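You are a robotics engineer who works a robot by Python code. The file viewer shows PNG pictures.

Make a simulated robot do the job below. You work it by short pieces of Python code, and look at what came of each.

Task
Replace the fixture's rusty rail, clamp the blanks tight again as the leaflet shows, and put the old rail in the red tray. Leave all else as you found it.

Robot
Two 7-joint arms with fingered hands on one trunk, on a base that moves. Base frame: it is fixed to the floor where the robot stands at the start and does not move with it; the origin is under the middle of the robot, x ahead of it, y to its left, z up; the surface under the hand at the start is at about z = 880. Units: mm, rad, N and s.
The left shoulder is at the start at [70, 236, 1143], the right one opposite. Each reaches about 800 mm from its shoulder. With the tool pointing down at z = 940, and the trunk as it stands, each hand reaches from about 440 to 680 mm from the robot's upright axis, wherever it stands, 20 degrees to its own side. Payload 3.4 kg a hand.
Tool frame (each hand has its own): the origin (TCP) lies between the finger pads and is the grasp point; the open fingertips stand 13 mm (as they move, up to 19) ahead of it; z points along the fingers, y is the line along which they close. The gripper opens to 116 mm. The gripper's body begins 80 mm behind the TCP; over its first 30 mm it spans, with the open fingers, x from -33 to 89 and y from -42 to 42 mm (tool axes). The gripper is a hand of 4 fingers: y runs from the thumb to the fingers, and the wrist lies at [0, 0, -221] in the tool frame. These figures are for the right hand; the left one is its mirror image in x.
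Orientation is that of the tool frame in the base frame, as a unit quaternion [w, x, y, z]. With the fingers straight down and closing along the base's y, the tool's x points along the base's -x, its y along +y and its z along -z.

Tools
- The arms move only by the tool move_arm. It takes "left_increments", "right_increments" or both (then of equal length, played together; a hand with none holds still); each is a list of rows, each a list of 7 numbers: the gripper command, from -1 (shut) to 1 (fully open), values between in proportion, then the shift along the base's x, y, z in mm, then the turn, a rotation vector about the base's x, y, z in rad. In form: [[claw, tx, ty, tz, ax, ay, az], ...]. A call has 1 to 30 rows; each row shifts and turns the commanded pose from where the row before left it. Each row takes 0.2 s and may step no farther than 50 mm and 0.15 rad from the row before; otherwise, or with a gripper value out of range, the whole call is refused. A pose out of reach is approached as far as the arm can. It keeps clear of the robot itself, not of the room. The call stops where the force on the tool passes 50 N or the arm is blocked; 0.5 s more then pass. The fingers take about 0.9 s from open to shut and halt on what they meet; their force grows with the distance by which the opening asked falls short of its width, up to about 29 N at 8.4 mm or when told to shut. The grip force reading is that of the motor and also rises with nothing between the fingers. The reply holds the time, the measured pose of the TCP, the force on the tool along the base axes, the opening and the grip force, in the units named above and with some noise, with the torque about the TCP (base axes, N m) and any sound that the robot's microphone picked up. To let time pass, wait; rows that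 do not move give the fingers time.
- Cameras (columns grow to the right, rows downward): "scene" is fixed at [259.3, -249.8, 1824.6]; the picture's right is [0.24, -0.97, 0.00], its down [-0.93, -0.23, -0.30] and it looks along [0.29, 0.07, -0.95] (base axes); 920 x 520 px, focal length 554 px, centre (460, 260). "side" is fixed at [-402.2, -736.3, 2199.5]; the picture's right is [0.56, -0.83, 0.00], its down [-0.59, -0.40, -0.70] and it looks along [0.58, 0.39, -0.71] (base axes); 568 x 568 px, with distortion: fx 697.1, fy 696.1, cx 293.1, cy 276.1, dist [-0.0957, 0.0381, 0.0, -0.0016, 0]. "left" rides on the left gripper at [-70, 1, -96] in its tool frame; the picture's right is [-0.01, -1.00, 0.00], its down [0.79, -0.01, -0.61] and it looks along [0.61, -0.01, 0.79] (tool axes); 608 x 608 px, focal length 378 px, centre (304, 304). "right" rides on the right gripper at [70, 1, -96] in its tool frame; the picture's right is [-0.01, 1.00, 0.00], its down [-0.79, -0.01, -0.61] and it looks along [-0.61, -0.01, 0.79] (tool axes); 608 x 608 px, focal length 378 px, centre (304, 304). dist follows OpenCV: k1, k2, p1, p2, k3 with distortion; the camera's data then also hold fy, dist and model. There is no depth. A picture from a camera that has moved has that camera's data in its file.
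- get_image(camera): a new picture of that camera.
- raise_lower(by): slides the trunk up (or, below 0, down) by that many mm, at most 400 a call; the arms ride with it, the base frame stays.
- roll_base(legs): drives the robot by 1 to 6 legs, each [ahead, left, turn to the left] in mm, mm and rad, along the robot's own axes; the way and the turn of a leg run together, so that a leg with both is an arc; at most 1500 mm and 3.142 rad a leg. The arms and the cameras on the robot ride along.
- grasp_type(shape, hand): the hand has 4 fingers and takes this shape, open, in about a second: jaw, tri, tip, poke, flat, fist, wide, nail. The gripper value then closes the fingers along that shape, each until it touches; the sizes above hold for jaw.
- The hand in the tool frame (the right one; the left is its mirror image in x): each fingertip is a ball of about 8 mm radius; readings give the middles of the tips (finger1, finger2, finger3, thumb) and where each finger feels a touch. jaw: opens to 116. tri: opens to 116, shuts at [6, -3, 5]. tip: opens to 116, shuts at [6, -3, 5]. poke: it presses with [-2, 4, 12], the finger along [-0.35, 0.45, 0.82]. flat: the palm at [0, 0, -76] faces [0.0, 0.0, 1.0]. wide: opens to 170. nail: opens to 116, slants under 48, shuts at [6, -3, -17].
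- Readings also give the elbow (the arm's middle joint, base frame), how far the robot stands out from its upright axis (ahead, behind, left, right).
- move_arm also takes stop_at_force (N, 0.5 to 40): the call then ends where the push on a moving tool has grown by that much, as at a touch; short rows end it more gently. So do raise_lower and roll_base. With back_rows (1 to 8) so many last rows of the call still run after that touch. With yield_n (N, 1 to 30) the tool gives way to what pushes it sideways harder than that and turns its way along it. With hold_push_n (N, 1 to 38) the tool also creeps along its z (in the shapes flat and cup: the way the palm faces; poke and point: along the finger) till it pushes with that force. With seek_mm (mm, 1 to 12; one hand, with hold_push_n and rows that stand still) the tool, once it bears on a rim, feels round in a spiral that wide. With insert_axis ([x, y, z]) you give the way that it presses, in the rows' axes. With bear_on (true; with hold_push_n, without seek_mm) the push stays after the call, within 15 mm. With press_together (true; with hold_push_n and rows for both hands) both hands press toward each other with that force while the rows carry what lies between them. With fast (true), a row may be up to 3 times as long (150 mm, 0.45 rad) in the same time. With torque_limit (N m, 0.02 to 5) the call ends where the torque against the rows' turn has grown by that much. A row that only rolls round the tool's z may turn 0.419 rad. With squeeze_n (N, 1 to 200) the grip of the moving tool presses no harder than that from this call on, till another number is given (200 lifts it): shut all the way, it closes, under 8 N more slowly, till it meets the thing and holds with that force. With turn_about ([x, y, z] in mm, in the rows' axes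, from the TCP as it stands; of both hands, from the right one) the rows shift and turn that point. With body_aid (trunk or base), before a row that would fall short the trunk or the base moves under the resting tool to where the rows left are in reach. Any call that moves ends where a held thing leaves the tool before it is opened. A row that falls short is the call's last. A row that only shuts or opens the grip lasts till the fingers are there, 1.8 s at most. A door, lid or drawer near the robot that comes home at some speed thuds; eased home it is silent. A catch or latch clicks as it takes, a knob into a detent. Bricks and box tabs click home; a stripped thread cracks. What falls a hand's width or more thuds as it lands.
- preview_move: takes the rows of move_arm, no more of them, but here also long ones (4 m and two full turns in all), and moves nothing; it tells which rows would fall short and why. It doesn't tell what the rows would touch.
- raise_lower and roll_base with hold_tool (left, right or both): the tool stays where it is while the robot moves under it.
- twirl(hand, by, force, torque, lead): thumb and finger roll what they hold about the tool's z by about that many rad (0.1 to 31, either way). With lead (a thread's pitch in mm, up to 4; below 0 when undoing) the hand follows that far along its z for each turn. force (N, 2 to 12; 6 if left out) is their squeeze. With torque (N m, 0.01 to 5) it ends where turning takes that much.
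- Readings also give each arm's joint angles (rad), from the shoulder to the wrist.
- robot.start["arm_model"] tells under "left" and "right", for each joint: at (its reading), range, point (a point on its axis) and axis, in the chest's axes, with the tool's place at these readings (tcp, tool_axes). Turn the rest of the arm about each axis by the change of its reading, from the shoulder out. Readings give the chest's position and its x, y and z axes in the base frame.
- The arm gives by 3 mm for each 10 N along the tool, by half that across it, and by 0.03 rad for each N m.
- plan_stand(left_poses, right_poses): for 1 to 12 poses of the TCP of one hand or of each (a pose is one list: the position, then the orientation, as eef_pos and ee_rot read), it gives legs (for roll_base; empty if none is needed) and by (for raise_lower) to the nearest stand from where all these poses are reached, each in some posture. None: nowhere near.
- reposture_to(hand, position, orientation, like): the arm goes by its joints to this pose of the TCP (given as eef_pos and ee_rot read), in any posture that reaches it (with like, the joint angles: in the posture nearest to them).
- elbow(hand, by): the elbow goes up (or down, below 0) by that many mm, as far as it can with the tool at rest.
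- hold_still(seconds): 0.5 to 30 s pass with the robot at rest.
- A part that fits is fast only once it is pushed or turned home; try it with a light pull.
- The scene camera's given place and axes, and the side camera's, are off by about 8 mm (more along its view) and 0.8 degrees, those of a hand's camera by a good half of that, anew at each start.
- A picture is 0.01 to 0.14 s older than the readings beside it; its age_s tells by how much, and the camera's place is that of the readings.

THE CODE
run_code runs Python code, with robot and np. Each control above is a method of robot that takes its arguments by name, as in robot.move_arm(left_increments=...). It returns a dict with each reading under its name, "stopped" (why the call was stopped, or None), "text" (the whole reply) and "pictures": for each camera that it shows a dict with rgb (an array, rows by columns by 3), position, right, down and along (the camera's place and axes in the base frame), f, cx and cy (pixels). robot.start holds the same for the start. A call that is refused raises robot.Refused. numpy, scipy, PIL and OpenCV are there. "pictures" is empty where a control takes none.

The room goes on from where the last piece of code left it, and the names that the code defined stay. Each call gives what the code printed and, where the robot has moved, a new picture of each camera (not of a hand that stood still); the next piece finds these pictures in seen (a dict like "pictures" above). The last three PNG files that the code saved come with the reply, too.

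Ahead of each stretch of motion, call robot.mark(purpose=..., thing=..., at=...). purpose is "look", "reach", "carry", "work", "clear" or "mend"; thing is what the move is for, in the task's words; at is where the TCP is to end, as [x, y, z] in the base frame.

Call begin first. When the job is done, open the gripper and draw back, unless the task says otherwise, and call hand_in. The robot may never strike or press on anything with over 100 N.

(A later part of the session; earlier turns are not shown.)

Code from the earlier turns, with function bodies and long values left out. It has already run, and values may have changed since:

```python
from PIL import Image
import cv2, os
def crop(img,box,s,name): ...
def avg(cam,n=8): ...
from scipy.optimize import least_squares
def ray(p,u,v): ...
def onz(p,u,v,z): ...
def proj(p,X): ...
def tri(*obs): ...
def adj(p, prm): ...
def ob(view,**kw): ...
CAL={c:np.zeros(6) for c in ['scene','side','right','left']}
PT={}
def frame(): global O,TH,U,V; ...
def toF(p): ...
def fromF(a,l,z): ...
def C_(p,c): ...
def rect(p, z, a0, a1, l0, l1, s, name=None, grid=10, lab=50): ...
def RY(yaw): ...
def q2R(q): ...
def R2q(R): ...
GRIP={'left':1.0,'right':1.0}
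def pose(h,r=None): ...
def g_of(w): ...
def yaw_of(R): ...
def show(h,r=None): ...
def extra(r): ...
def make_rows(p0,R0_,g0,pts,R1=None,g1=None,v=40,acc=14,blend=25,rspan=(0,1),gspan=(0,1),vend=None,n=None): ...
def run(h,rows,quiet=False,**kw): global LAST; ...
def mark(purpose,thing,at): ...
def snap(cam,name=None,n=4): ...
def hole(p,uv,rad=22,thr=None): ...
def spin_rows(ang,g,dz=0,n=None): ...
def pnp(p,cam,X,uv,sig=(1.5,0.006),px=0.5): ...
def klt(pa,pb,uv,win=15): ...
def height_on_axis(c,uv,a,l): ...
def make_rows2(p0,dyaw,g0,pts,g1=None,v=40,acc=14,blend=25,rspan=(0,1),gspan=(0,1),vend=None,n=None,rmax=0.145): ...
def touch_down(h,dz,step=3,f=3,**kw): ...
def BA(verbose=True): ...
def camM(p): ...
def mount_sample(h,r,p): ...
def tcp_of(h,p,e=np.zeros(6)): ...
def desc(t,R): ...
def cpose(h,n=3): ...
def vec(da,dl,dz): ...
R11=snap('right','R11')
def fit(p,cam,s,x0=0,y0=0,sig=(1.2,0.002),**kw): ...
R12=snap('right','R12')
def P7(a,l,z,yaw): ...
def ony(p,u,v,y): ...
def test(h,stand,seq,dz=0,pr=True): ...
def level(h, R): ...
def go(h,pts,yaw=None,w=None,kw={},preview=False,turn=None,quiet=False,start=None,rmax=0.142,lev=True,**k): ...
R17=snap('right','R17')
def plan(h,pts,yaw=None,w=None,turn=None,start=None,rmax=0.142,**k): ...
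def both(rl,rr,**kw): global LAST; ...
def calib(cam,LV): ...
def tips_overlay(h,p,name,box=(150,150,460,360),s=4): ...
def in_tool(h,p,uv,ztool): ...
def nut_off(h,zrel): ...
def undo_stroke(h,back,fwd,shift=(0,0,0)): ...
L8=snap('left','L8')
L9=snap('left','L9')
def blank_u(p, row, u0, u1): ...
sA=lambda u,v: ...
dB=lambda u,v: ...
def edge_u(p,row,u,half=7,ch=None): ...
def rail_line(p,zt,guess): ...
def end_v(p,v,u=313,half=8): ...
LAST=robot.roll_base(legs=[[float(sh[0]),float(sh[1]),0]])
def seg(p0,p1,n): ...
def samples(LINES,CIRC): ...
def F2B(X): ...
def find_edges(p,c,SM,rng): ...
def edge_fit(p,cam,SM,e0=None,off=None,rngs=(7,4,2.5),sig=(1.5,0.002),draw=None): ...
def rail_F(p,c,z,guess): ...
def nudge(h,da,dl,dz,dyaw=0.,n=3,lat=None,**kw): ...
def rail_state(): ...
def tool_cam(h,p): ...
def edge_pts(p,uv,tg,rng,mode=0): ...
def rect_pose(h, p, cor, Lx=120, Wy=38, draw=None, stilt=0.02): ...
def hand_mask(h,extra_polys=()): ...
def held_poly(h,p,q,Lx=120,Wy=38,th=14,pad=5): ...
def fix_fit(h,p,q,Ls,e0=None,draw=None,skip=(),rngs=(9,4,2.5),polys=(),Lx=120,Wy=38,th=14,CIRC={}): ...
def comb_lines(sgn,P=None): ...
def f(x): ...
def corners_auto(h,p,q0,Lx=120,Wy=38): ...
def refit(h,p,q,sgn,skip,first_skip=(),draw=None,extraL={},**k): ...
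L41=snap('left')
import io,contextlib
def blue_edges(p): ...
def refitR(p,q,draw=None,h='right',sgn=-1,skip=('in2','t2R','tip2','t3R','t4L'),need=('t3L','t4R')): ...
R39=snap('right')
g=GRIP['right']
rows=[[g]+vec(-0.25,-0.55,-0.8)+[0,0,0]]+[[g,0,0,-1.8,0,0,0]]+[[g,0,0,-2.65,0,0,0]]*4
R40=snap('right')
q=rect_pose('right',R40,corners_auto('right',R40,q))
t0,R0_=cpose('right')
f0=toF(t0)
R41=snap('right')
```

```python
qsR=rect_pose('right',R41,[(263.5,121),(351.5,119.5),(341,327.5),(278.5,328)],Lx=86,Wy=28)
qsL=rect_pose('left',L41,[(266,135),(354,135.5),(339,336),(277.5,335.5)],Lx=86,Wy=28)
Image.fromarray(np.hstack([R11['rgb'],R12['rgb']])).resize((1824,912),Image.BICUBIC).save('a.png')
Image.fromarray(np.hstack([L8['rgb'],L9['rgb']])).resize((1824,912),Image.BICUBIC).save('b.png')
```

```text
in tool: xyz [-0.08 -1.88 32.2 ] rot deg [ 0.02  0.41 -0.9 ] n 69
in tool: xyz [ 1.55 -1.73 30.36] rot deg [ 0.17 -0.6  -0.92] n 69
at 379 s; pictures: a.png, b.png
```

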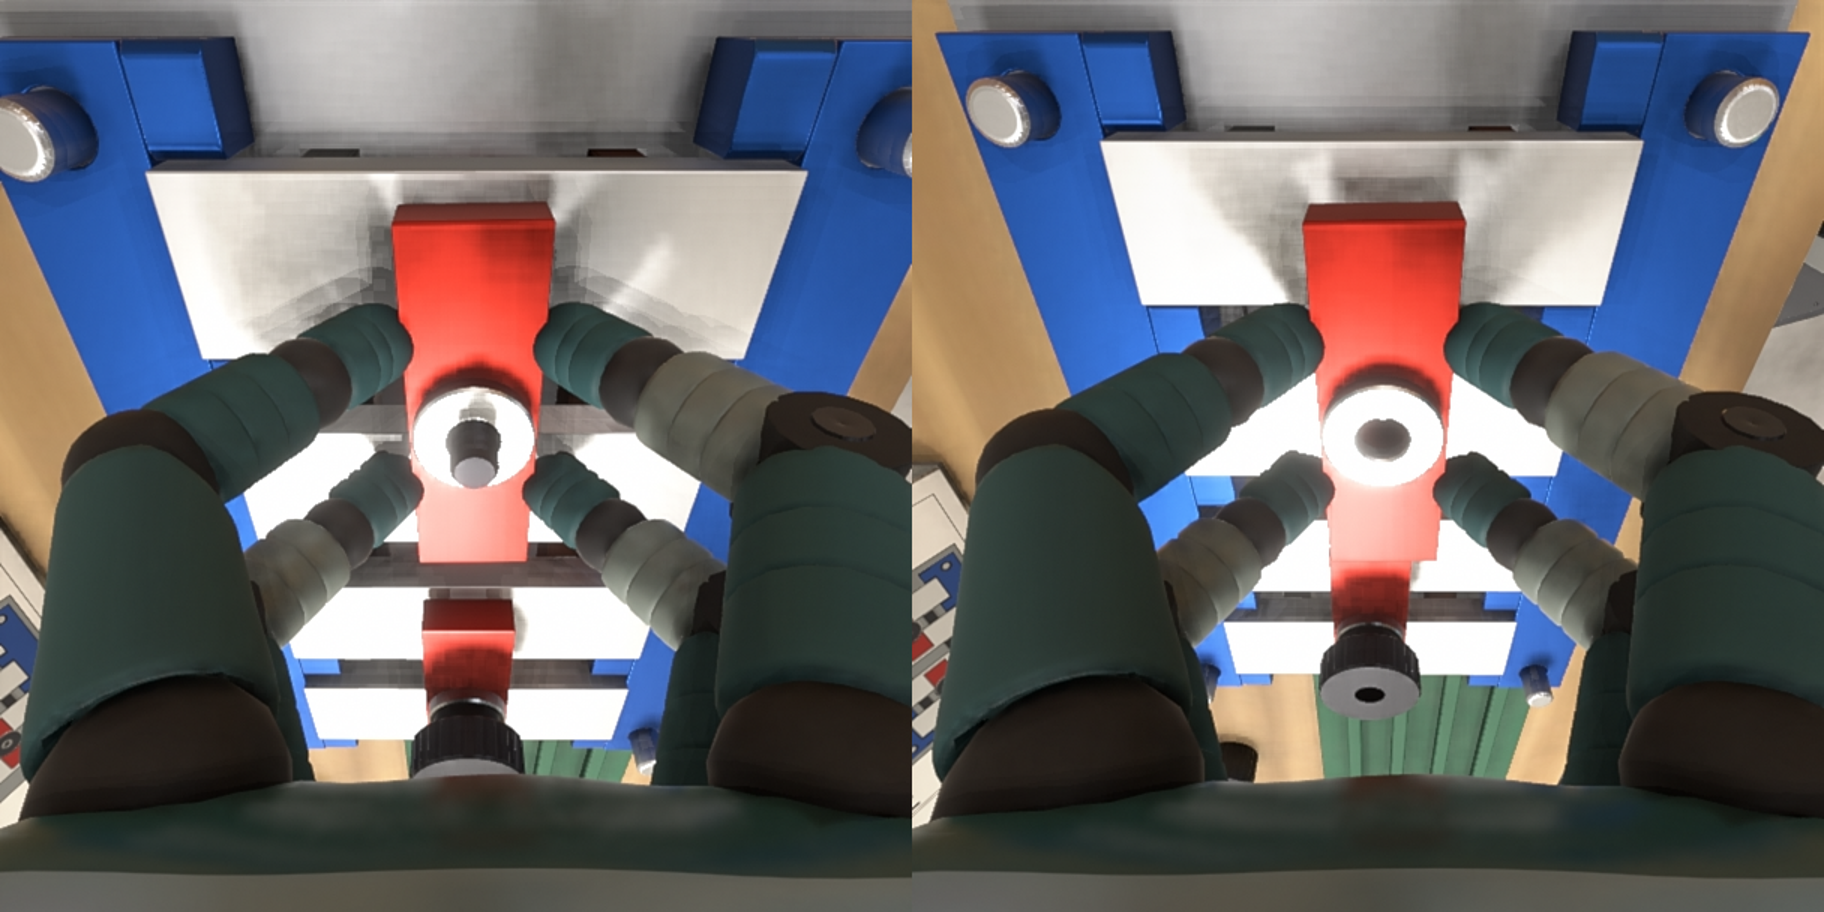

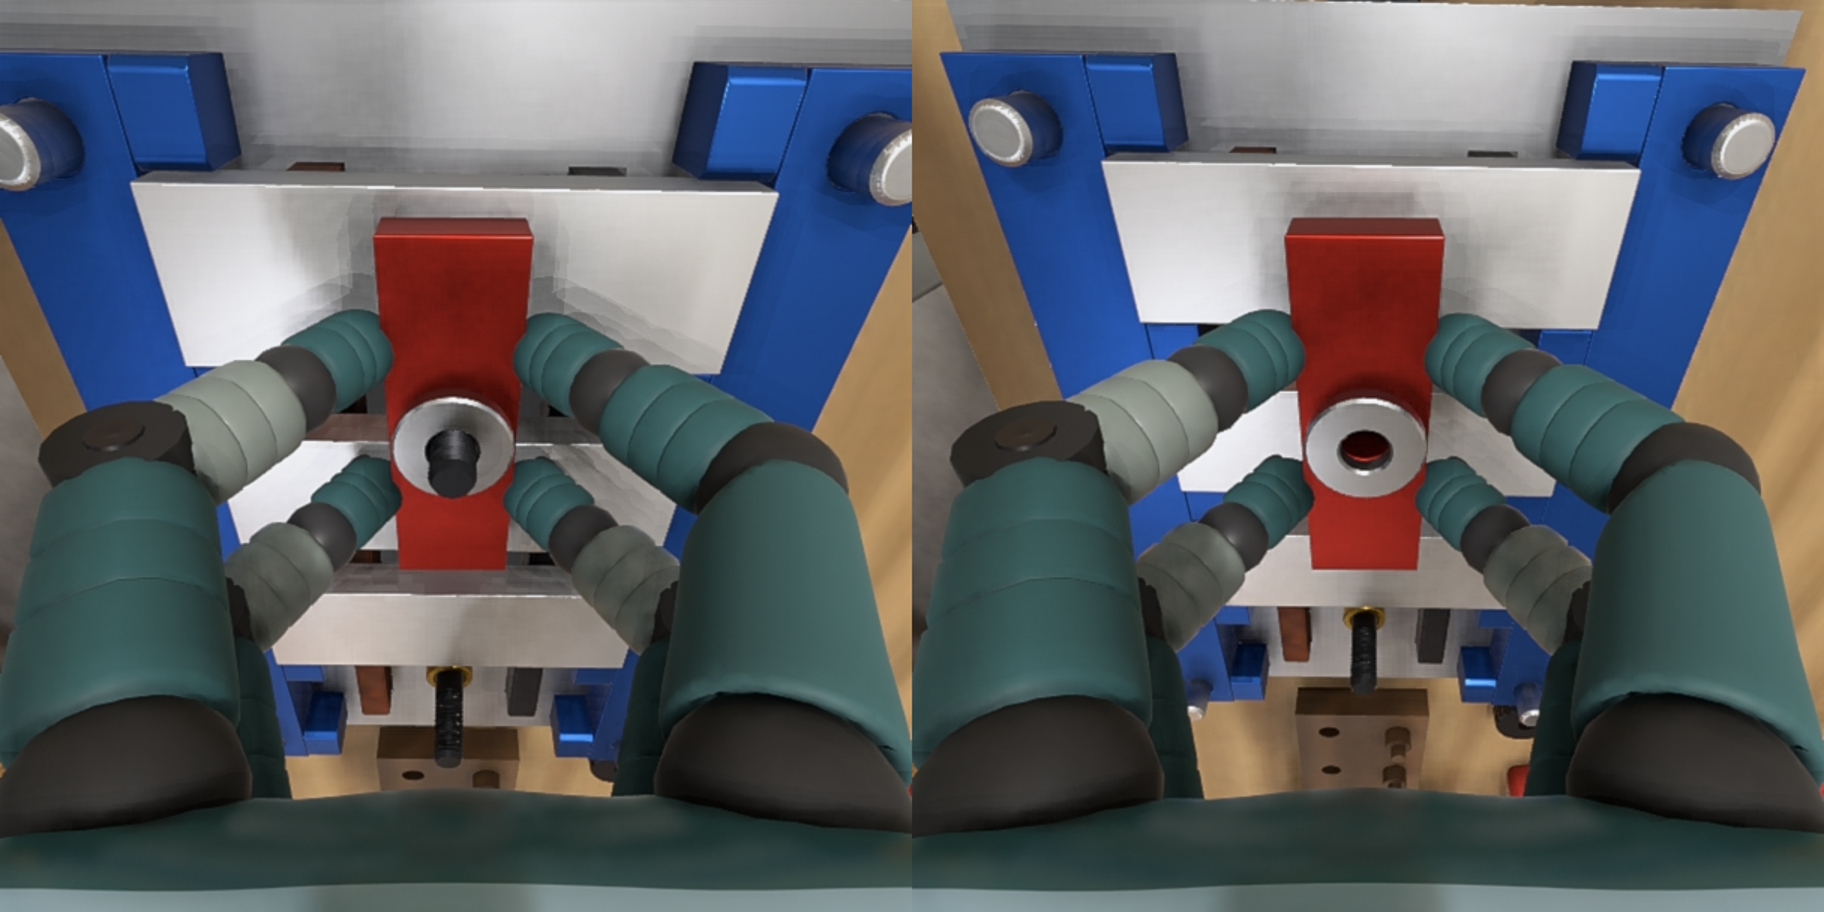

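```python
def circ_pose(h,p,x0,y0,z,R,angs=None,freeR=True,freez=False,rngs=(4,2.5),draw=None,quiet=False):
    c=tool_cam(h,p); angs=np.linspace(0,2*np.pi,40,endpoint=False) if angs is None else angs; x=np.array([x0,y0,R,z],float)
    P=lambda x,t: np.stack([x[0]+x[2]*np.cos(t),x[1]+x[2]*np.sin(t),x[3]+0*t],1)
    for rng in rngs:
        uv=proj(c,P(x,angs)); E=edge_pts(p,uv,proj(c,P(x,angs+.01))-uv,rng); ix=[e[0] for e in E]; m=np.array([e[1] for e in E]); n=np.array([e[2] for e in E])
        def f(x):
            r=((proj(c,P(x,angs[ix]))-m)*n).sum(1)/.5; return np.r_[np.sign(r)*np.sqrt(np.log1p(r*r)+1e-14),(x[2]-R)/(2 if freeR else .01),(x[3]-z)/(3 if freez else .01)]
        x=least_squares(f,x).x
    if draw:
        u0=np.round(proj(c,P(x,angs)).mean(0)).astype(int)-70; im=cv2.resize(p['rgb'][u0[1]:u0[1]+140,u0[0]:u0[0]+140],None,fx=6,fy=6,interpolation=cv2.INTER_CUBIC)
        for u in proj(c,P(x,angs)): cv2.circle(im,tuple(((u-u0)*6).astype(int).tolist()),4,(0,255,0),1)
        for u in m: cv2.circle(im,tuple(((u-u0)*6).astype(int).tolist()),2,(255,0,0),-1)
        Image.fromarray(im).save(draw)
    if not quiet: print('circle xyRz',x,'n',len(ix))
    return x
q11=rect_pose('right',R11,[(262,147),(369,146),(351,374),(280,374.5)],Lx=86,Wy=28); circ_pose('right',R11,q11[0],q11[1],q11[2]-4,13)
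q8=rect_pose('left',L8,[(249.5,157),(355,157),(337.5,379.5),(266.5,379.5)],Lx=86,Wy=28); circ_pose('left',L8,q8[0],q8[1],q8[2]-4,13)
print('now'); wR=circ_pose('right',R41,qsR[0],qsR[1],qsR[2]-4,13,draw='a.png'); wL=circ_pose('left',L41,qsL[0],qsL[1],qsL[2]-4,13,draw='b.png')
print(wR[:2]-qsR[:2],wL[:2]-qsL[:2])
circ_pose('right',R41,wR[0],wR[1],qsR[2]-4,5.8); circ_pose('left',L41,wL[0],wL[1],qsL[2]-4,5.8)
```

```text
in tool: xyz [-0.24  0.03  4.28] rot deg [ 0.07  0.37 -0.79] n 55
circle xyRz [-0.98 -0.08 13.09  0.28] n 40
in tool: xyz [1.47 0.9  4.75] rot deg [ 0.12  0.   -0.5 ] n 59
circle xyRz [ 1.69  0.79 13.26  0.75] n 40
now
circle xyRz [ 0.13 -2.08 12.97 28.2 ] n 40
circle xyRz [ 2.06 -1.57 13.13 26.36] n 40
[ 0.21 -0.21] [0.5  0.16]
circle xyRz [ 0.05 -2.07  5.64 28.2 ] n 40
circle xyRz [ 2.1  -1.61  5.28 26.36] n 40
at 379 s; pictures: a.png, b.png
```

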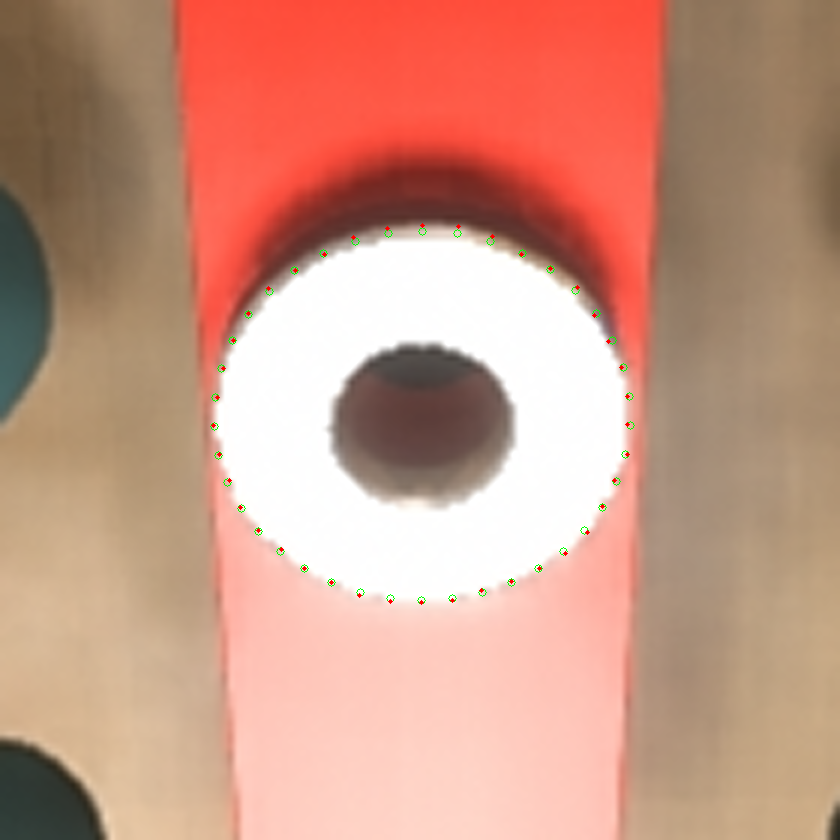

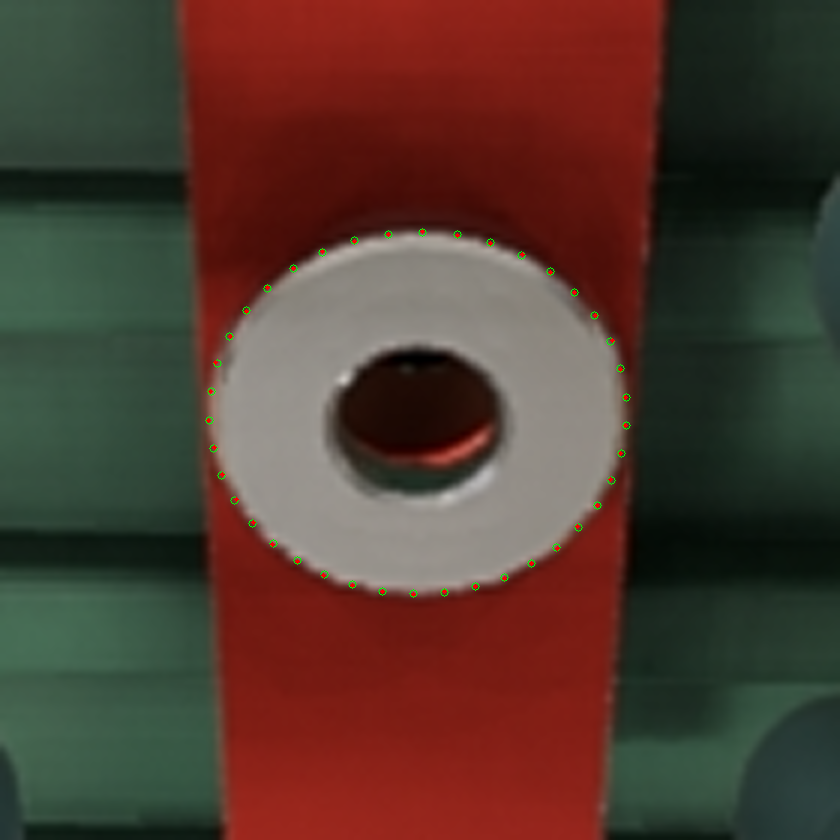

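```python
def tool_shift(h,xy):
    p,R=pose(h,LAST); d=R.apply([xy[0],xy[1],0]); return float(d@V),float(d@U)
p_,R_=pose('right',LAST); d=R_.apply(qsR[:3]-[0,0,4.4]); print(d@V,d@U,d[2])
nudge('right',d@V,d@U,d[2],dyaw=0.1,n=5,lat=3,stop_at_force=4)
R42=snap('right'); crop(R42['rgb'],(150,100,470,420),3,'a.png')
```

```text
1.722190751860957 0.06329910216061314 -27.80945459789974
right t 381.0 F-frame [ 150.56 -125.76  894.1 ] yaw-TH 90.13 tilt [-0.32 -0.05] F [-0.1  -0.98  1.3 ] T [0.0, -0.04, -0.01] w 42.7 gf 0.0 stop None
    ['right_touch: [-, -, [-19.2, -32.0, 13.4], -]', "right joints allow a turn about the tool's z of: [2.269, -3.84]"]
at 381 s; pictures: scene, right, side, a.png
```

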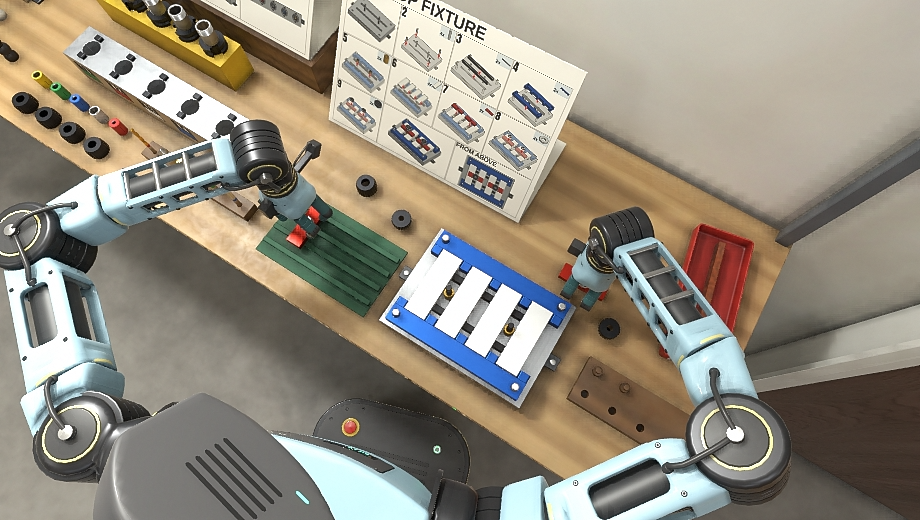

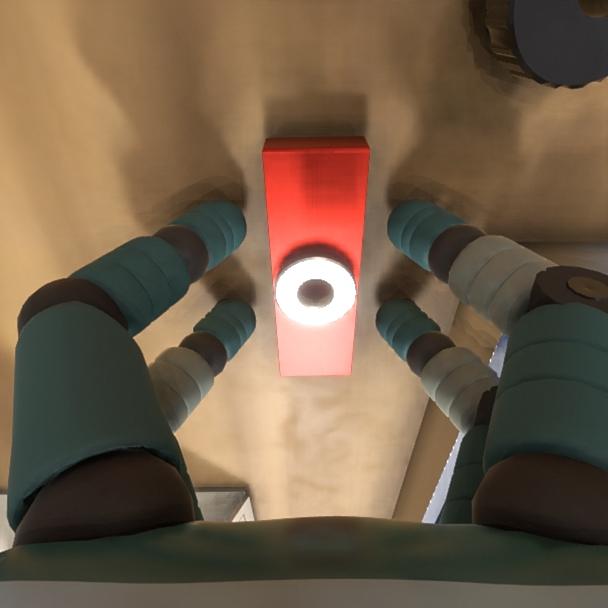

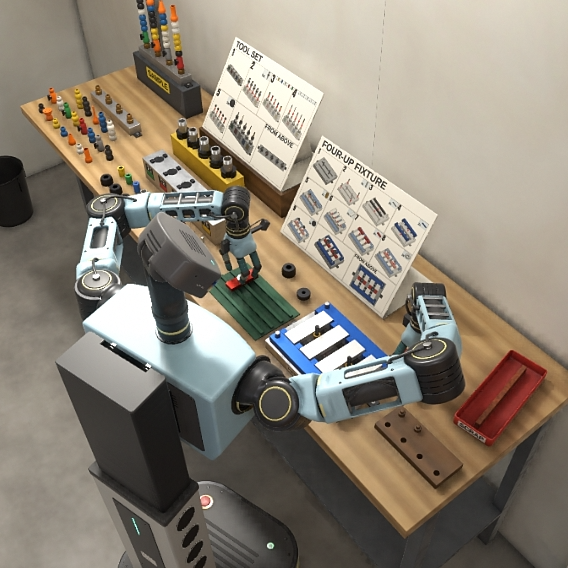

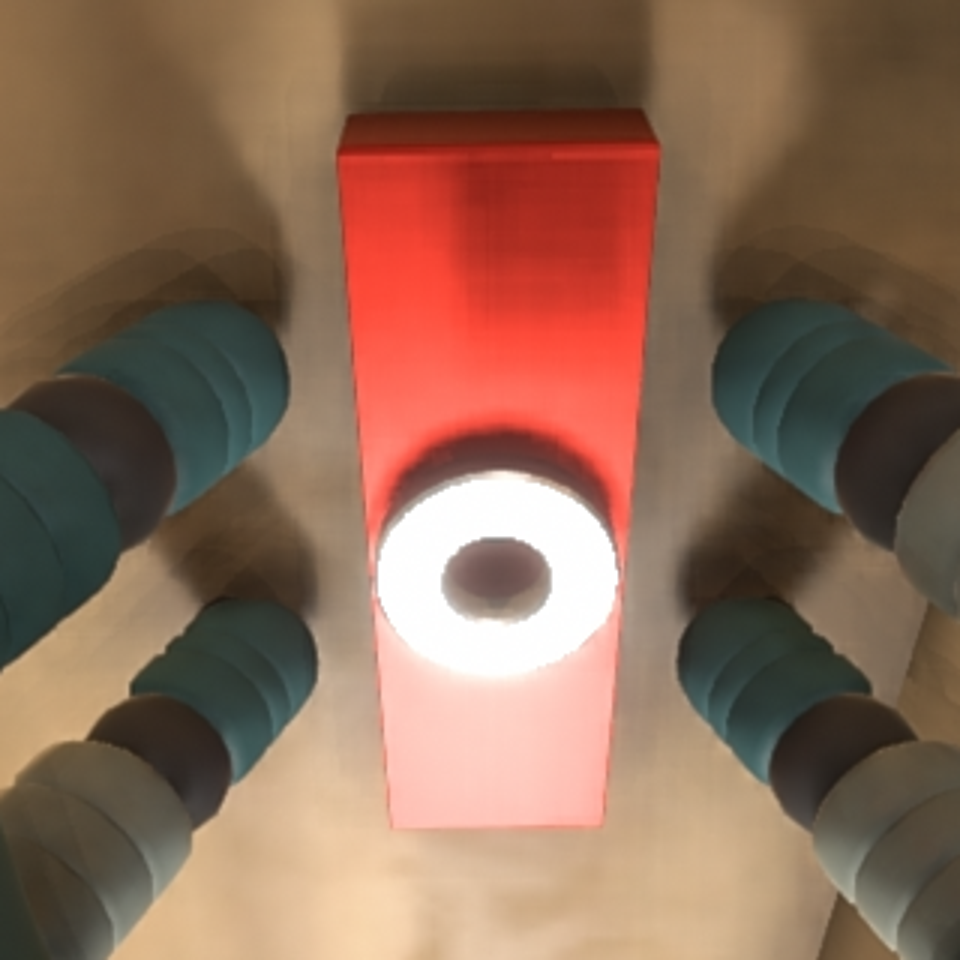

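```python
q=rect_pose('right',R42,[(262.5,150.5),(370,148.5),(351.5,375.5),(280,376)],Lx=86,Wy=28)
run('right',[[-1,0,0,0,0,0,0]],squeeze_n=16,quiet=True); show('right')
mark('carry','strap',(-0.15,-58,948.5))
run('right',[[-1,0,0,1.5,0,0,0],[-1,0,0,2.5,0,0,0],[-1,0,0,3.5,0,0,0]])
R43=snap('right'); crop(R43['rgb'],(150,100,470,420),3,'a.png')
q=rect_pose('right',R43,corners_auto('right',R43,q,86,28),Lx=86,Wy=28); w=circ_pose('right',R43,q[0],q[1],q[2]-4,13); print(corners_auto('right',R43,q,86,28))
```

```text
in tool: xyz [-1.11  0.25  4.93] rot deg [ 0.59  0.09 -0.89] n 67
right t 382.1 F-frame [ 150.72 -125.92  894.4 ] yaw-TH 90.13 tilt [-0.32 -0.05] F [-0.44 -0.25  1.9 ] T [0.02, 0.04, -0.03] w 22.1 gf 15.7 stop None
right t 383.3 F-frame [ 151.82 -126.71  900.7 ] yaw-TH 90.13 tilt [-0.32 -0.05] F [-0.76 -0.25 -1.3 ] T [0.02, -0.03, -0.01] w 23.4 gf 15.8 stop None
    ['right_touch: [[19.1, 14.5, 5.4], [-19.3, 13.9, 4.8], [-18.2, -14.4, 5.1], [18.4, -13.8, 3.7]]', "right joints allow a turn about the tool's z of: [2.269, -3.84]"]
in tool: xyz [-1.02  0.2   4.45] rot deg [0.07 0.36 0.61] n 56
circle xyRz [-1.48  0.11 12.87  0.45] n 34
[[265.86 148.95]
 [374.97 149.81]
 [348.36 375.9 ]
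 [277.63 375.54]]
at 383 s; pictures: scene, right, side, a.png
```

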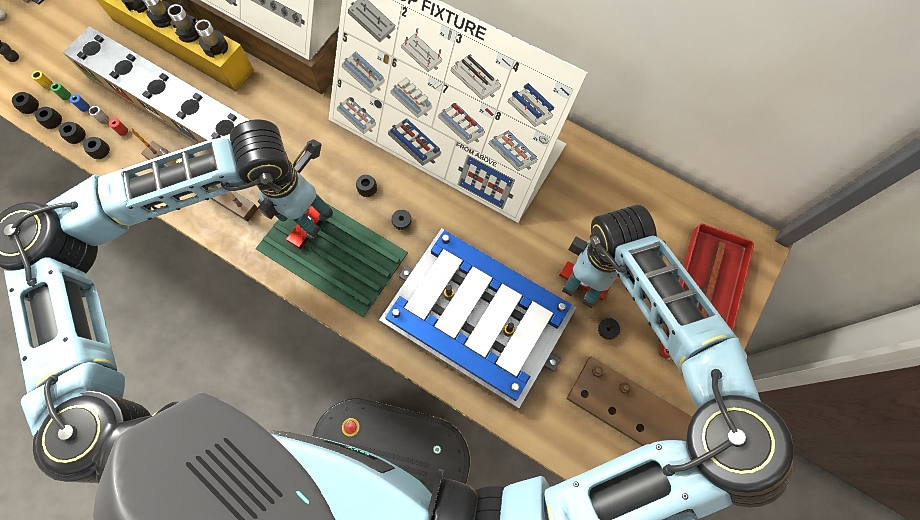

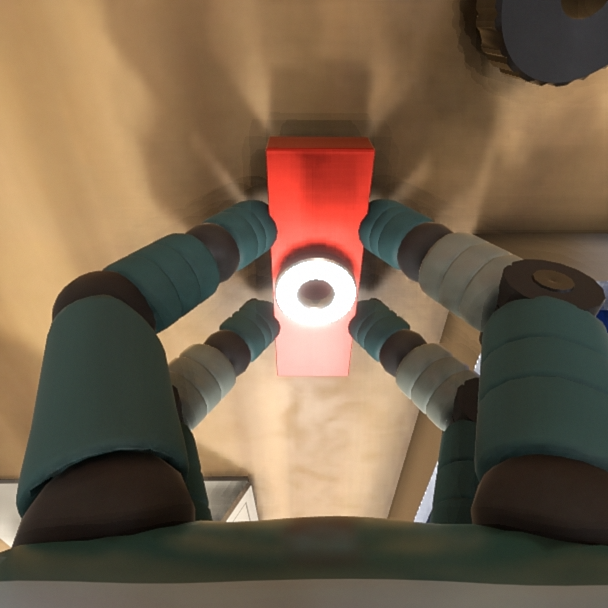

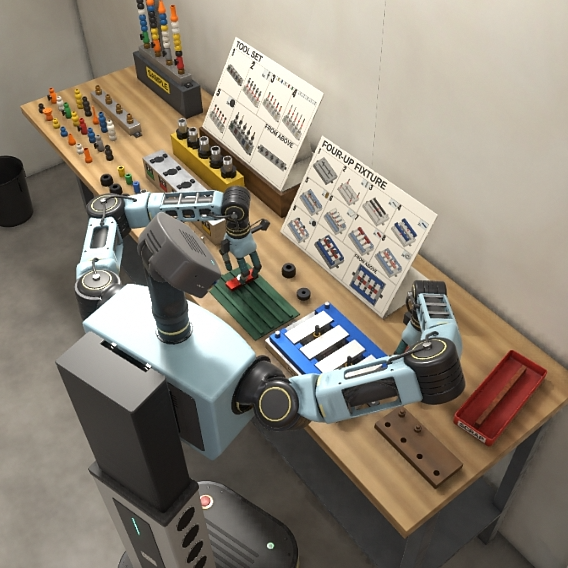

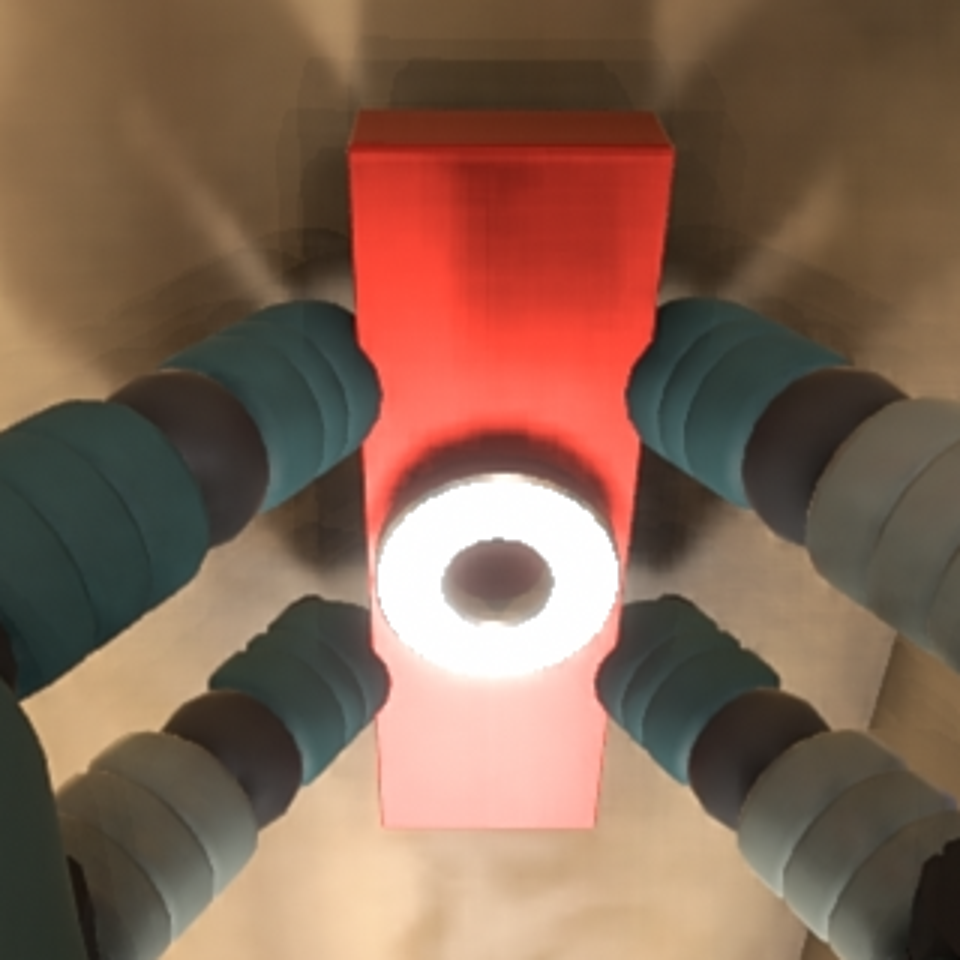

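```python
t0,R0_=cpose('right'); f0=toF(t0); d=R0_.apply([q[0],q[1],0])
ta,tl=-0.15-d@V,-58-d@U
go('right',[(f0[0],f0[1],995),(ta,tl,995),(ta,tl,983)],yaw=np.pi/2+q[5],blend=[40,10],v=28,acc=7,vend=5,start=(t0,R0_))
R44=snap('right'); crop(R44['rgb'],(0,0,608,520),2.5,'a.png')
q=rect_pose('right',R44,corners_auto('right',R44,q,86,28),Lx=86,Wy=28); w=circ_pose('right',R44,q[0],q[1],q[2]-4,13)
```

```text
right t 386.9 F-frame [ -1.27 -58.11 981.3 ] yaw-TH 90.55 tilt [0.23 0.12] F [ 0.38 -0.19 -0.8 ] T [-0.01, 0.0, 0.0] w 23.4 gf 16.1 stop None
    ['right_touch: [[18.5, 13.6, 4.6], [-19.6, 14.3, 5.0], [-18.4, -13.3, 4.5], [18.2, -14.4, 3.8]]', "right joints allow a turn about the tool's z of: [1.92, -4.363]"]
   by camera: [ -1.45 -58.01 982.59] yaw 90.55 tilt [0.19 0.15]
in tool: xyz [-1.22  0.16  4.84] rot deg [0.66 0.1  0.75] n 57
circle xyRz [-1.93 -0.06 12.86  0.84] n 35
at 387 s; pictures: scene, right, side, a.png
```

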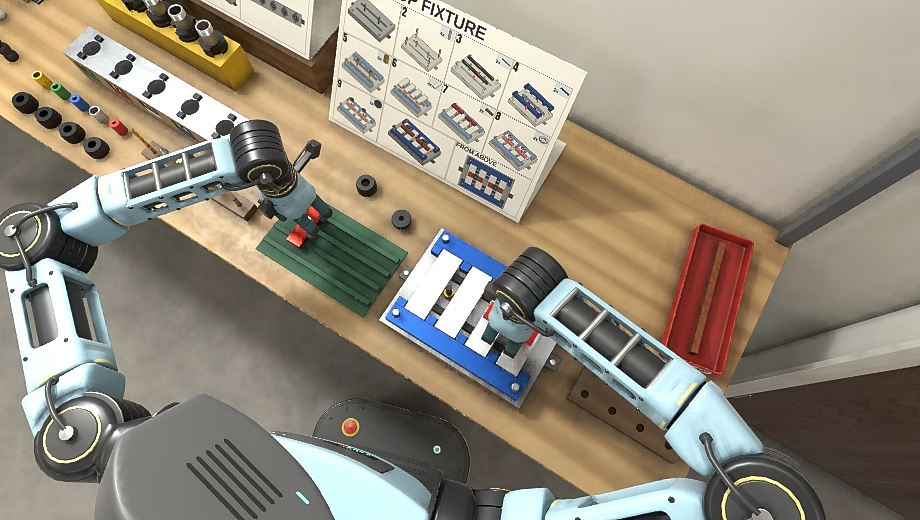

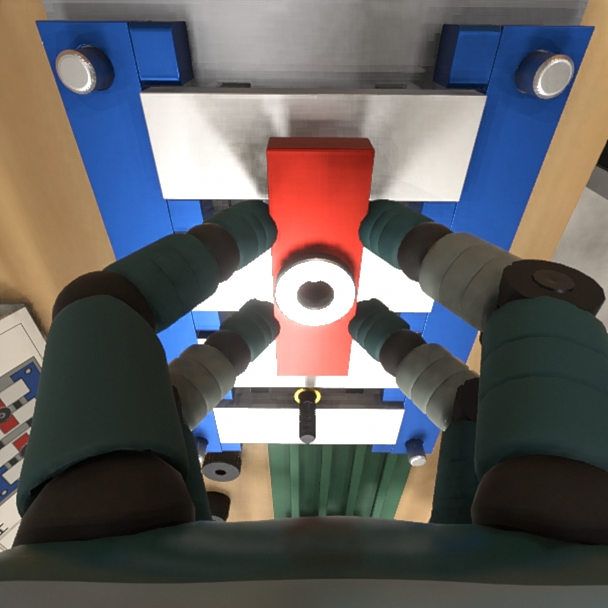

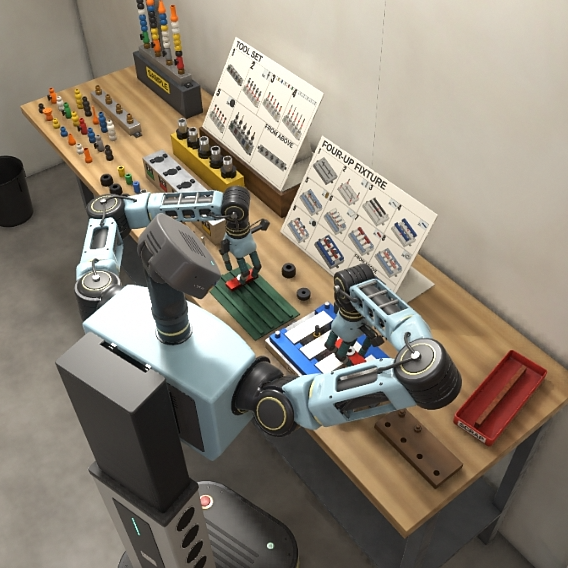

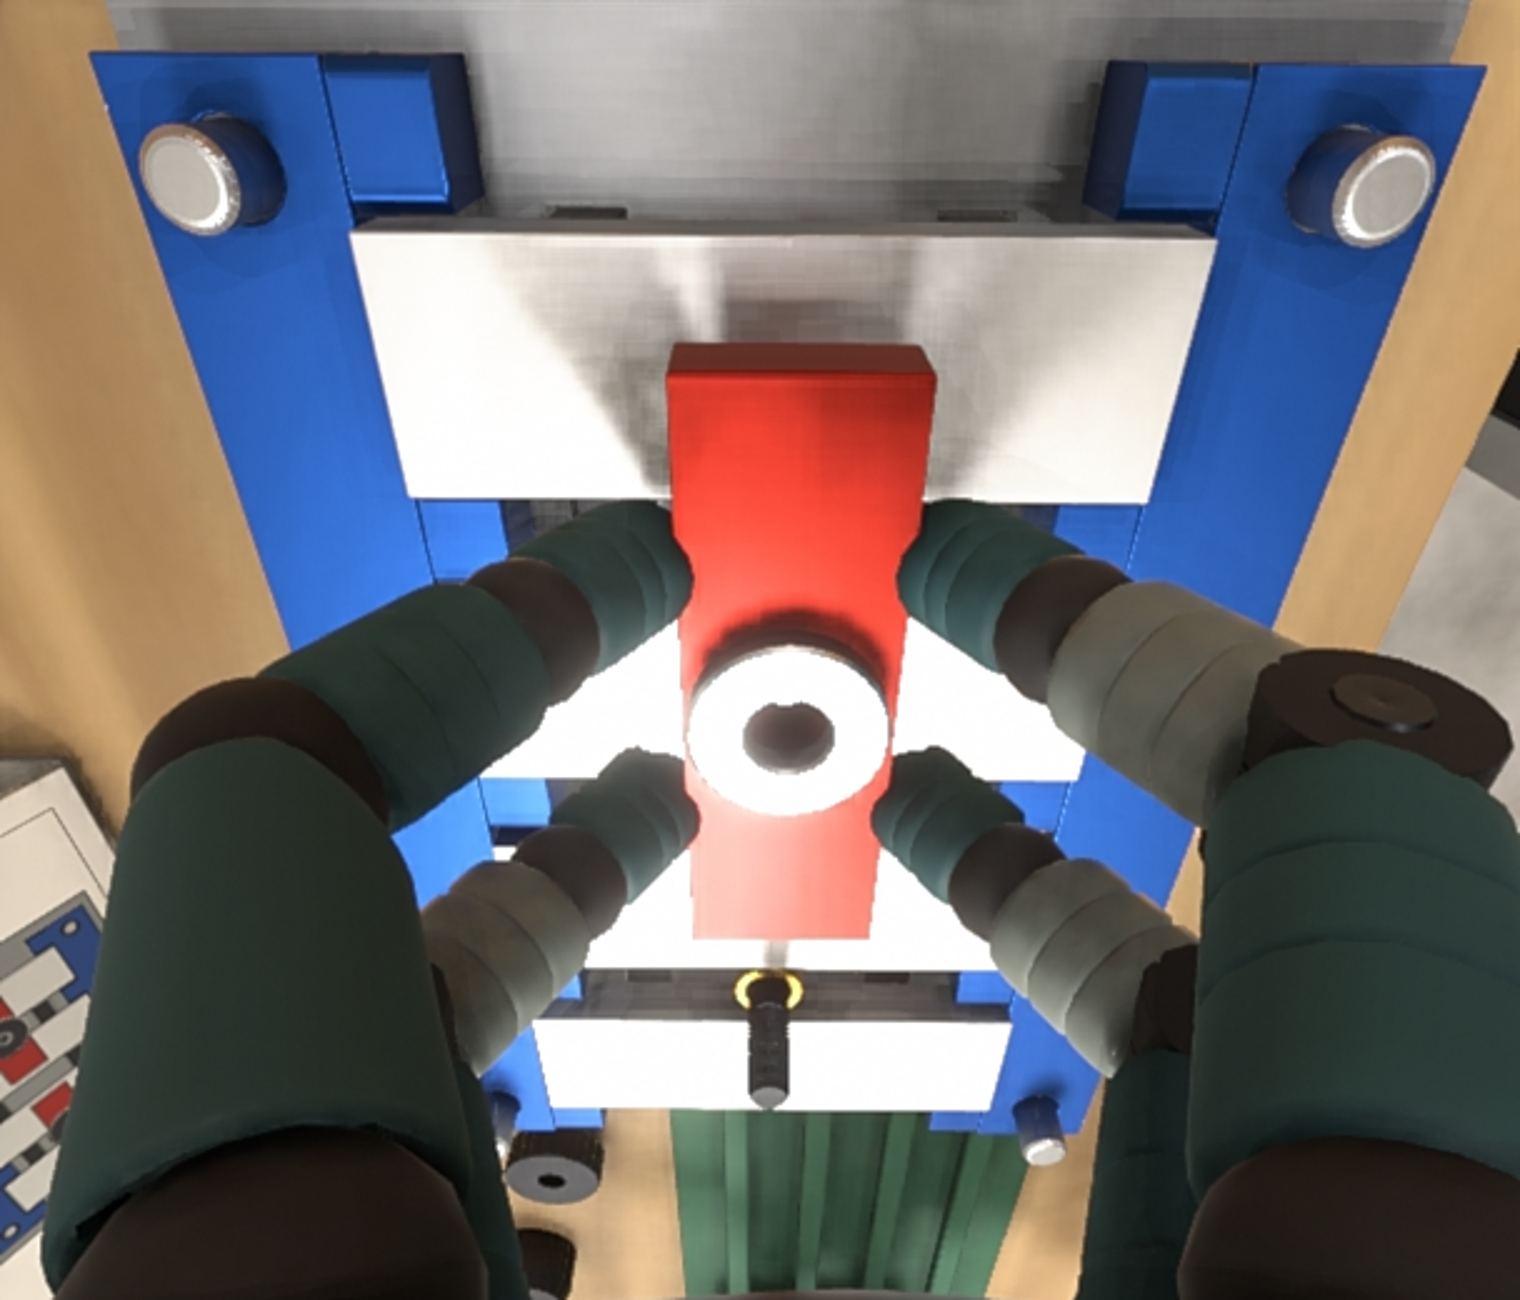

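```python
def y90_lines(s):
    # s=-1: camera on the right (-l) side, s=+1: on the left side
    Z=927.4; Ls={}
    Ls['oF']=seg((89.8,s*122,Z),(89.8,s*20,Z),30); Ls['oN']=seg((-90.3,s*122,Z),(-90.3,s*20,Z),30)
    Ls['eF']=seg((87,s*125.3,Z),(63,s*125.3,Z),10); Ls['eN']=seg((-87.5,s*125.3,Z),(-63.5,s*125.3,Z),10)
    Ls['xF']=seg((87,-s*125.3,Z),(49,-s*125.3,Z),12); Ls['xN']=seg((-87.5,-s*125.3,Z),(-49.5,-s*125.3,Z),12)
    return Ls
def y90_fit(h,p,q,draw=None,Lx=86,Wy=28,th=12,skip=(),polys=()):
    s=-1 if h=='right' else 1; pb=blue_edges(p); pb['rgb']=pb['rgb'].astype(np.uint8)
    with contextlib.redirect_stdout(io.StringIO()): r=fix_fit(h,pb,q,y90_lines(s),rngs=(14,8,5),Lx=Lx,Wy=Wy,th=th,skip=skip,polys=polys)
    r=fix_fit(h,pb,q,y90_lines(s),e0=r[0],rngs=(4,3,2.5),Lx=Lx,Wy=Wy,th=th,draw=draw,skip=skip,polys=polys)
    return r
r=y90_fit('right',R44,q,'a.png'); c=adj(R44,CAL['right']+r[0]); print('stud1 tip px',proj(c,fromF(-0.15,58,959.4)[None])*2.5,'pins',proj(c,np.array([PT[k] for k in('FR','NR','NL')]))*2.5)
r11=y90_fit('right',R11,q11); c=adj(R11,CAL['right']+r11[0]); print('stud2 tip px',proj(c,fromF(-0.15,-58,959.4)[None])*1.5)
q12=rect_pose('right',R12,corners_auto('right',R12,q11,86,28),Lx=86,Wy=28); r12=y90_fit('right',R12,q12)
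```

```text
res {'oF': -0.0, 'oN': 0.0, 'eF': -0.0, 'eN': 0.0, 'xF': -0.0, 'xN': -0.2}
true TCP [ -1.07 -58.33 982.43] yaw 90.64 tilt [0.22 0.23]
held part [ -1.23 -57.1  977.6 ] yaw 89.89 tilt [0.88 0.13]
stud1 tip px [ 768.77 1097.48] pins [[ 186.49  181.95]
 [1385.96  193.99]
 [1044.42 1153.56]]
res {'oF': -0.0, 'oN': 0.0, 'eF': -0.0, 'eN': 0.0, 'xF': 0.9, 'xN': -0.1}
true TCP [ -0.21 -58.57 948.2 ] yaw 90.13 tilt [0.07 0.79]
held part [ -0.24 -58.27 943.92] yaw 90.92 tilt [0.14 0.42]
stud2 tip px [474.41 474.52]
in tool: xyz [-0.89 -0.24  5.02] rot deg [-0.66  0.97 -0.78] n 56
res {'oF': -0.0, 'oN': 0.0, 'eF': -0.0, 'eN': -0.0, 'xF': 0.8, 'xN': 0.2}
true TCP [ -3.64 -58.25 976.97] yaw 90.15 tilt [0.34 0.73]
held part [ -3.38 -57.29 971.97] yaw 90.93 tilt [-0.31 -0.24]
at 387 s; pictures: a.png
```

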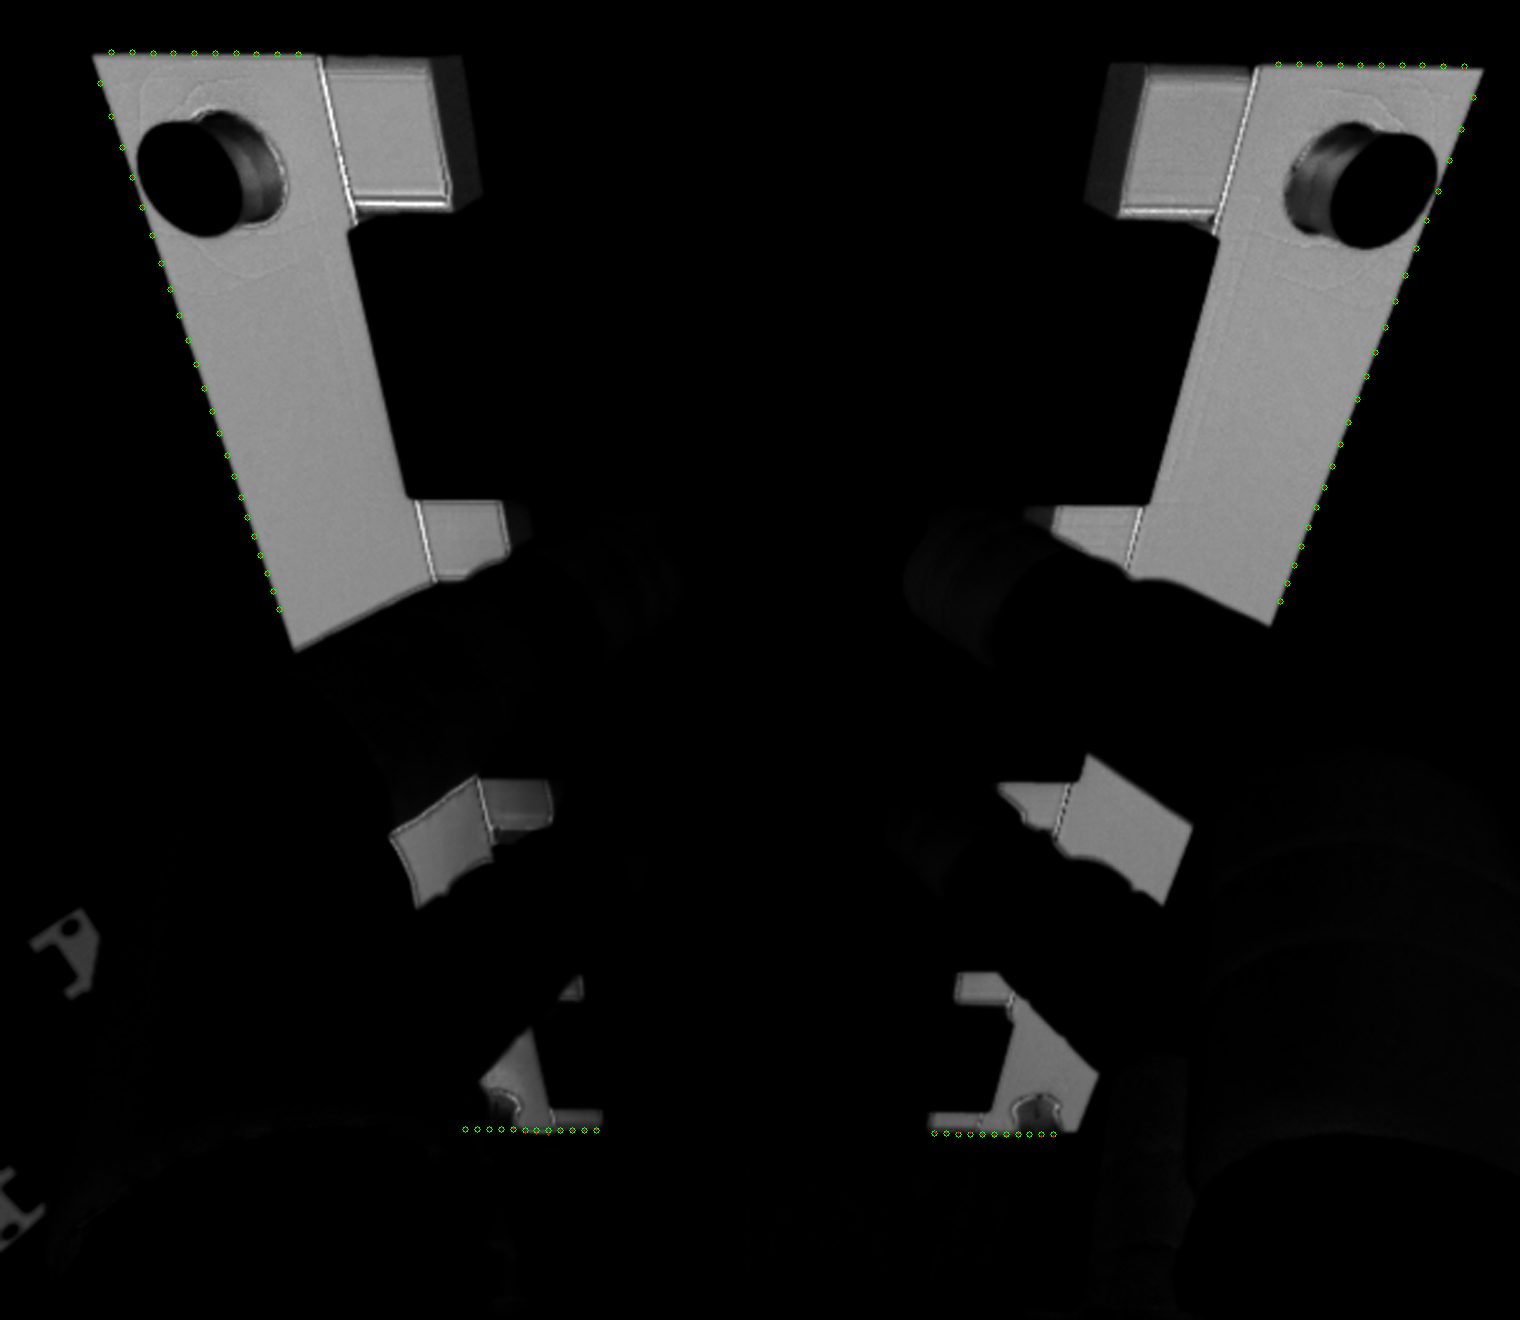

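```python
nudge('right',0.95,-1.15,-5.0,dyaw=0.1,n=3,stop_at_force=3)
R45=snap('right')
q=rect_pose('right',R45,corners_auto('right',R45,q,86,28),Lx=86,Wy=28); w=circ_pose('right',R45,q[0],q[1],q[2]-4,13)
r=y90_fit('right',R45,q); t,R=r[1]; print('washer',toF(t+R.apply([w[0],w[1],w[3]])))
```

```text
right t 388.0 F-frame [  0.11 -60.07 976.4 ] yaw-TH 90.55 tilt [ 0.25 -0.04] F [ 0.09  0.03 -1.  ] T [0.02, 0.04, 0.02] w 23.6 gf 16.1 stop None
    ['right_touch: [[19.1, 14.1, 4.7], [-19.3, 13.0, 5.2], [-18.9, -15.1, 4.6], [18.0, -14.2, 3.6]]', "right joints allow a turn about the tool's z of: [1.92, -4.363]"]
in tool: xyz [-1.53  0.02  4.69] rot deg [0.48 0.68 0.6 ] n 56
circle xyRz [-1.81 -0.21 12.88  0.69] n 38
res {'oF': -0.0, 'oN': -0.0, 'eF': -0.0, 'eN': 0.0, 'xF': 0.2, 'xN': -0.0}
true TCP [  0.3  -60.15 976.32] yaw 90.65 tilt [0.28 0.14]
held part [  0.29 -58.61 971.64] yaw 90.05 tilt [ 0.76 -0.54]
washer [  0.5  -58.34 975.64]
at 388 s; pictures: scene, right, side
```

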